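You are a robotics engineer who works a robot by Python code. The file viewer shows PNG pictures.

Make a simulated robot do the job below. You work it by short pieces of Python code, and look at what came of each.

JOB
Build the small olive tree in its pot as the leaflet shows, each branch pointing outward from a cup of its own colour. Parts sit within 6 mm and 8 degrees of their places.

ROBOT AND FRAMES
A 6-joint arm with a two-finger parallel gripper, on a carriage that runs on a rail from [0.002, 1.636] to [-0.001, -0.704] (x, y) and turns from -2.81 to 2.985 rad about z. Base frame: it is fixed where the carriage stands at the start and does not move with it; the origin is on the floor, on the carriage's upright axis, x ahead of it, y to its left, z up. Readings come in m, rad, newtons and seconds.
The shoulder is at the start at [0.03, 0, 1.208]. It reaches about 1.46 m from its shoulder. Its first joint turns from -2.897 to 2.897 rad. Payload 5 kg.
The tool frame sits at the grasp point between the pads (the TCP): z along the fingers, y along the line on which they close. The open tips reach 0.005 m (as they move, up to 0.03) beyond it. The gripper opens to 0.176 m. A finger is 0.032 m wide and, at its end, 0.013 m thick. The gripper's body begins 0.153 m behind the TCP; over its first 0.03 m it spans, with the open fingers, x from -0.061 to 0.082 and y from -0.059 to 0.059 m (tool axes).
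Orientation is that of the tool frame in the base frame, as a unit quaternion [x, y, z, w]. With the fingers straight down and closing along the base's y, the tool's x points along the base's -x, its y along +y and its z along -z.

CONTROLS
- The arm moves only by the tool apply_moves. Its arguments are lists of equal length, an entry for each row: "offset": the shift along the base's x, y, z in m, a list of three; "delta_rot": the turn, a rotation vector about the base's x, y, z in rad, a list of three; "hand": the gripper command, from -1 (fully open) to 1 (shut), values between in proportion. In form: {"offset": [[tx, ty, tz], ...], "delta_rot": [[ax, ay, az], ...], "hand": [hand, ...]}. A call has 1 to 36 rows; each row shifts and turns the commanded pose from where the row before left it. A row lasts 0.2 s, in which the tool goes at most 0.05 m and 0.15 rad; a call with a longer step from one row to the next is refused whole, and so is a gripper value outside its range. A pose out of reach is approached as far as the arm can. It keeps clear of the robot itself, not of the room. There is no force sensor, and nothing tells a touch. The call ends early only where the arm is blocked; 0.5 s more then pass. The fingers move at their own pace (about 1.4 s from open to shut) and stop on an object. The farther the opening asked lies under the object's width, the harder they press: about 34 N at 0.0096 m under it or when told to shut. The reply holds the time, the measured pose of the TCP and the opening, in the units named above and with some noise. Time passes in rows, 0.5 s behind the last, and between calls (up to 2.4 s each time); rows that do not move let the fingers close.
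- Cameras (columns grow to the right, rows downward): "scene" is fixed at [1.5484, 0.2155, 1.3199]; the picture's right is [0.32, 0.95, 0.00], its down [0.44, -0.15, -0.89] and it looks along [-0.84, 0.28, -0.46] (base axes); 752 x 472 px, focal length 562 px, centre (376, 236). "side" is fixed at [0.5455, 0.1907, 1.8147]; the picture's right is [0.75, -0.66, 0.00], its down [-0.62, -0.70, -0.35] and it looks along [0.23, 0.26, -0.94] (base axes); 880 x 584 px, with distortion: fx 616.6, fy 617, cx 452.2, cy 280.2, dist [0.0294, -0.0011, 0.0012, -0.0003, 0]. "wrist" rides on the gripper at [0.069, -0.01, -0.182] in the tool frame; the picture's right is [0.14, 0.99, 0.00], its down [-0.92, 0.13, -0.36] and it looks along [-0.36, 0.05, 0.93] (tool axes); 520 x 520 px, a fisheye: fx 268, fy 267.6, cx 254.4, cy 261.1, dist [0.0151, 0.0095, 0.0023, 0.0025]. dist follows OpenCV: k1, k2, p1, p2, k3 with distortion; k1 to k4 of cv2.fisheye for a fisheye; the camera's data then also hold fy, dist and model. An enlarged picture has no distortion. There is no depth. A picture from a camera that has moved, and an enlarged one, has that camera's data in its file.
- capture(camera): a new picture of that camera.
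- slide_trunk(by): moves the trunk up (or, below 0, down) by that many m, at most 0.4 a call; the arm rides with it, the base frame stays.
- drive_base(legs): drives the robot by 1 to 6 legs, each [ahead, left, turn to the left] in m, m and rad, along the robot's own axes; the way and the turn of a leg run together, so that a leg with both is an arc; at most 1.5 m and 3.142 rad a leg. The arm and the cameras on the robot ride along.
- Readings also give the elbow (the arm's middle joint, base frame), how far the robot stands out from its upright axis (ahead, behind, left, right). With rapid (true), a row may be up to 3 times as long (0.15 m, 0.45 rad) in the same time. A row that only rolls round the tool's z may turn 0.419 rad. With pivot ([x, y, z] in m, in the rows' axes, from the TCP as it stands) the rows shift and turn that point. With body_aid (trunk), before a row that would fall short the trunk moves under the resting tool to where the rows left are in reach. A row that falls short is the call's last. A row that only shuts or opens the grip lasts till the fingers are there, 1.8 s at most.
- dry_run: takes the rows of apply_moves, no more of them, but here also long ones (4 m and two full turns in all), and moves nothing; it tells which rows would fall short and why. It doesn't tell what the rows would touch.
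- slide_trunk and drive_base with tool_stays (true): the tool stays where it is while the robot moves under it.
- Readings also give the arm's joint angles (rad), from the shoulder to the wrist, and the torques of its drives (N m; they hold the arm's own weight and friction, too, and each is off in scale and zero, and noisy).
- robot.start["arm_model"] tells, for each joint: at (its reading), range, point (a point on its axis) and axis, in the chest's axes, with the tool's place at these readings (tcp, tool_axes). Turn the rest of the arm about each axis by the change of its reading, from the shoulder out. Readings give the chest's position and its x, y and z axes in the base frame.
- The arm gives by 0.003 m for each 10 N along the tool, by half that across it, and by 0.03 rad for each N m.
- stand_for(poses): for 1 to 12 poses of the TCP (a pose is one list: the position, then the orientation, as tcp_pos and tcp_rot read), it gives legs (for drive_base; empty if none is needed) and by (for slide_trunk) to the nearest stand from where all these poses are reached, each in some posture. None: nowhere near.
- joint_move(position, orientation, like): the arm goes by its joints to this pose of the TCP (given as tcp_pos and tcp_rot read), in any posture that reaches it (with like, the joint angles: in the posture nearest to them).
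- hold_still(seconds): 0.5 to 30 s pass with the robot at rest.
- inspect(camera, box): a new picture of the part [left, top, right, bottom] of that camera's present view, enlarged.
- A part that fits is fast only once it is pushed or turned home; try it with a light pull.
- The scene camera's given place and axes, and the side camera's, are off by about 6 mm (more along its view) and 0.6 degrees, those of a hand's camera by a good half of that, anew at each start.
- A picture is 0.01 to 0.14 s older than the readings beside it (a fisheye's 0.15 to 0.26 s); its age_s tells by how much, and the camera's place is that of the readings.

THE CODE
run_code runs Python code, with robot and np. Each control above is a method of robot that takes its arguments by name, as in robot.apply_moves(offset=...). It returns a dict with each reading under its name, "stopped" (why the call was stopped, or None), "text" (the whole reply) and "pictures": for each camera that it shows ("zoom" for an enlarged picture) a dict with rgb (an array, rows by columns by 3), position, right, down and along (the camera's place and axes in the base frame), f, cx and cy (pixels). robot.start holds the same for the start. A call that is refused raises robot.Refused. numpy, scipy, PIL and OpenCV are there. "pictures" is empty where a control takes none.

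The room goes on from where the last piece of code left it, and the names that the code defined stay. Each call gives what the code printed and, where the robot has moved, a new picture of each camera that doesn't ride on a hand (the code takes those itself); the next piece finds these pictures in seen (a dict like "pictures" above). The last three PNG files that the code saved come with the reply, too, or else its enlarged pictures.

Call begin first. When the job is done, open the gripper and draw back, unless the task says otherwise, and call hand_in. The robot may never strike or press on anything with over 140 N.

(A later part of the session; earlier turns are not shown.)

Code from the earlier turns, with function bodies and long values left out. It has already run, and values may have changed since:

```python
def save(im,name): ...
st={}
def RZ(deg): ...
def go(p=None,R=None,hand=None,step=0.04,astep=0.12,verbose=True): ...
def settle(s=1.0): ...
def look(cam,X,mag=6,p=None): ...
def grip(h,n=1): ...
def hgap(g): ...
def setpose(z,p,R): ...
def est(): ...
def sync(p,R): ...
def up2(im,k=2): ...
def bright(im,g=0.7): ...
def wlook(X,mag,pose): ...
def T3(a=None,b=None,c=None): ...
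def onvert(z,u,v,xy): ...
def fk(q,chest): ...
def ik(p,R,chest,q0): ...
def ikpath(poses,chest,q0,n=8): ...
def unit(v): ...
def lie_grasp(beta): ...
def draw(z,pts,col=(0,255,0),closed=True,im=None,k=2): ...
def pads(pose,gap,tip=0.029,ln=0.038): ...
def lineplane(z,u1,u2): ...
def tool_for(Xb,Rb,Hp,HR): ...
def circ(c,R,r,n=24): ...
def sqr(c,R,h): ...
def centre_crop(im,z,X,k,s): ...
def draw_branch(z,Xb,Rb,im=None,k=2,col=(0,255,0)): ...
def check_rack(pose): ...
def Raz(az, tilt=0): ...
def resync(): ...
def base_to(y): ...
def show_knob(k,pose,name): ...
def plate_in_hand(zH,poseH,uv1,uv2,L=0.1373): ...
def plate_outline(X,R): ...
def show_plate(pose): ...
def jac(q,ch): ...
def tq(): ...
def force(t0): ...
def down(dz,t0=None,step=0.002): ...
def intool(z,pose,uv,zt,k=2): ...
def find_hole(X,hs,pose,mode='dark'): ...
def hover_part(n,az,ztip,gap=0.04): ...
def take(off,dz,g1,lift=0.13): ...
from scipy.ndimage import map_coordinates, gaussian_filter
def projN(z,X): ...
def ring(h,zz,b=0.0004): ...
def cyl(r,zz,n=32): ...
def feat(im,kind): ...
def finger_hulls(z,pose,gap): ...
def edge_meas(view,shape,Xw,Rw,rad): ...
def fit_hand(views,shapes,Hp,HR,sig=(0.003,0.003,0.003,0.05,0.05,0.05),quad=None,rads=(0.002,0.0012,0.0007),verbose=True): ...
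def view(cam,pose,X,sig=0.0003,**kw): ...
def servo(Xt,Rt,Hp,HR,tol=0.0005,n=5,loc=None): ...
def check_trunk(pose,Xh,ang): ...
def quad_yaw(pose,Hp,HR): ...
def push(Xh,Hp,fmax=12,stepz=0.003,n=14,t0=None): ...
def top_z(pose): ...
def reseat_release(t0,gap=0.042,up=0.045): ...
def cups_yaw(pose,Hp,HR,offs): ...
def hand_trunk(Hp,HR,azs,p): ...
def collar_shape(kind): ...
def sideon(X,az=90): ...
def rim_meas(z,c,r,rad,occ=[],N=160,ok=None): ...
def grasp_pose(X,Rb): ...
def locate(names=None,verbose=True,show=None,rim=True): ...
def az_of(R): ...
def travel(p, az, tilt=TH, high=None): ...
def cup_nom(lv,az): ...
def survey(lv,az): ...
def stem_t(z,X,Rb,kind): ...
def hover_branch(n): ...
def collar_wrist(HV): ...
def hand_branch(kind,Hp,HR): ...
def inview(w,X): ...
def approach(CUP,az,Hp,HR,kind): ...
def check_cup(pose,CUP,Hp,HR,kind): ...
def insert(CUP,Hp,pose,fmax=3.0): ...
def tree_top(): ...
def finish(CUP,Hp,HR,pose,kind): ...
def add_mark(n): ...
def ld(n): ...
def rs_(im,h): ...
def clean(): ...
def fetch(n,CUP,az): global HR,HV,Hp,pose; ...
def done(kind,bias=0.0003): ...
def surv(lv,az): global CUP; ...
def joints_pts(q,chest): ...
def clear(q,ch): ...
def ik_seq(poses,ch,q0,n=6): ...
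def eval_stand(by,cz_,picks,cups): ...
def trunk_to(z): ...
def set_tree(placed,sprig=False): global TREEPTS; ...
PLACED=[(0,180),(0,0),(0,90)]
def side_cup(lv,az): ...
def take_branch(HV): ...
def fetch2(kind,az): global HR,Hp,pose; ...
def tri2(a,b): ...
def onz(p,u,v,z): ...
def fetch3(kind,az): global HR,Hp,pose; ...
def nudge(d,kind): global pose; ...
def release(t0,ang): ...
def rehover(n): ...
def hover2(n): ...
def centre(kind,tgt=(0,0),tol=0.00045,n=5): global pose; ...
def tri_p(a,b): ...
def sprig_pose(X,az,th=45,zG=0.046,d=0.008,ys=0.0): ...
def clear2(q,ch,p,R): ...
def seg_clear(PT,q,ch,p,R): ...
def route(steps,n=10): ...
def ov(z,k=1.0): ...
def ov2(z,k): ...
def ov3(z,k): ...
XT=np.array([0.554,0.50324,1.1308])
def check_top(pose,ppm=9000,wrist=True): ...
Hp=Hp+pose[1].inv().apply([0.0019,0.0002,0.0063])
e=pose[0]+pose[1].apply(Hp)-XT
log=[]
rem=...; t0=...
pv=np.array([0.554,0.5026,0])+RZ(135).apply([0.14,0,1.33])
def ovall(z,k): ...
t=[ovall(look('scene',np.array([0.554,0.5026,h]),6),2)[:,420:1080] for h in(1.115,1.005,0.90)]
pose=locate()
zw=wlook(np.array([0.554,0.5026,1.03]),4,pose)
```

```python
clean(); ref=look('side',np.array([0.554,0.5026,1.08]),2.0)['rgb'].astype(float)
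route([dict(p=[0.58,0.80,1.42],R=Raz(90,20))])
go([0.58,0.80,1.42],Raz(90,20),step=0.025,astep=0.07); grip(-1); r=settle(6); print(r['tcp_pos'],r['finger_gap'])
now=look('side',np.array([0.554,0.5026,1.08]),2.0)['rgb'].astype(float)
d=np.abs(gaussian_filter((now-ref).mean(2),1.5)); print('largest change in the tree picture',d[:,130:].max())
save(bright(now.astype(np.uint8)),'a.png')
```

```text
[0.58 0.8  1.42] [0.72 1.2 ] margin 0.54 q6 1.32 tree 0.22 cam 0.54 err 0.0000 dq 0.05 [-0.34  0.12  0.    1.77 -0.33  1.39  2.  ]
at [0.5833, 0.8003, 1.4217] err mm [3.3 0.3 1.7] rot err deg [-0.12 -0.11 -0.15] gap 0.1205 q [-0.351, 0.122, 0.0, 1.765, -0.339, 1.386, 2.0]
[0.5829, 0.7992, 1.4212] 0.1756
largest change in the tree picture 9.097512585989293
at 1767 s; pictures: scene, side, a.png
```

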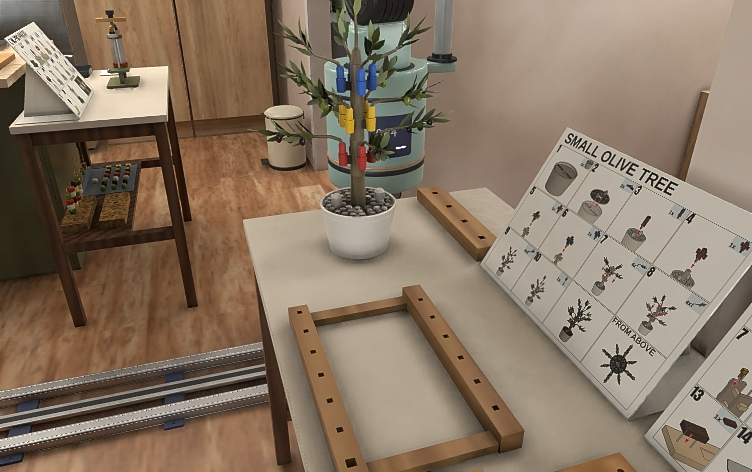

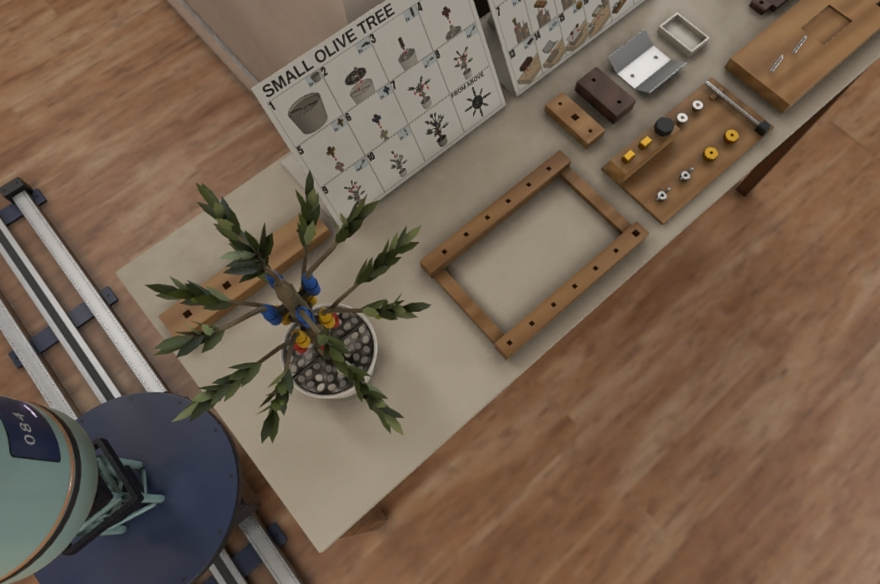

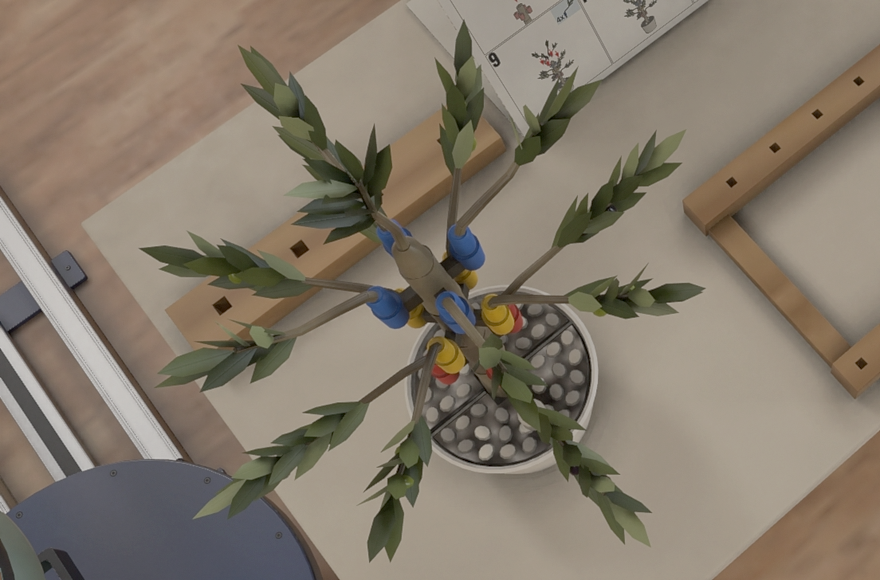

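Request:
hand_in()

```text
Handed in.
```

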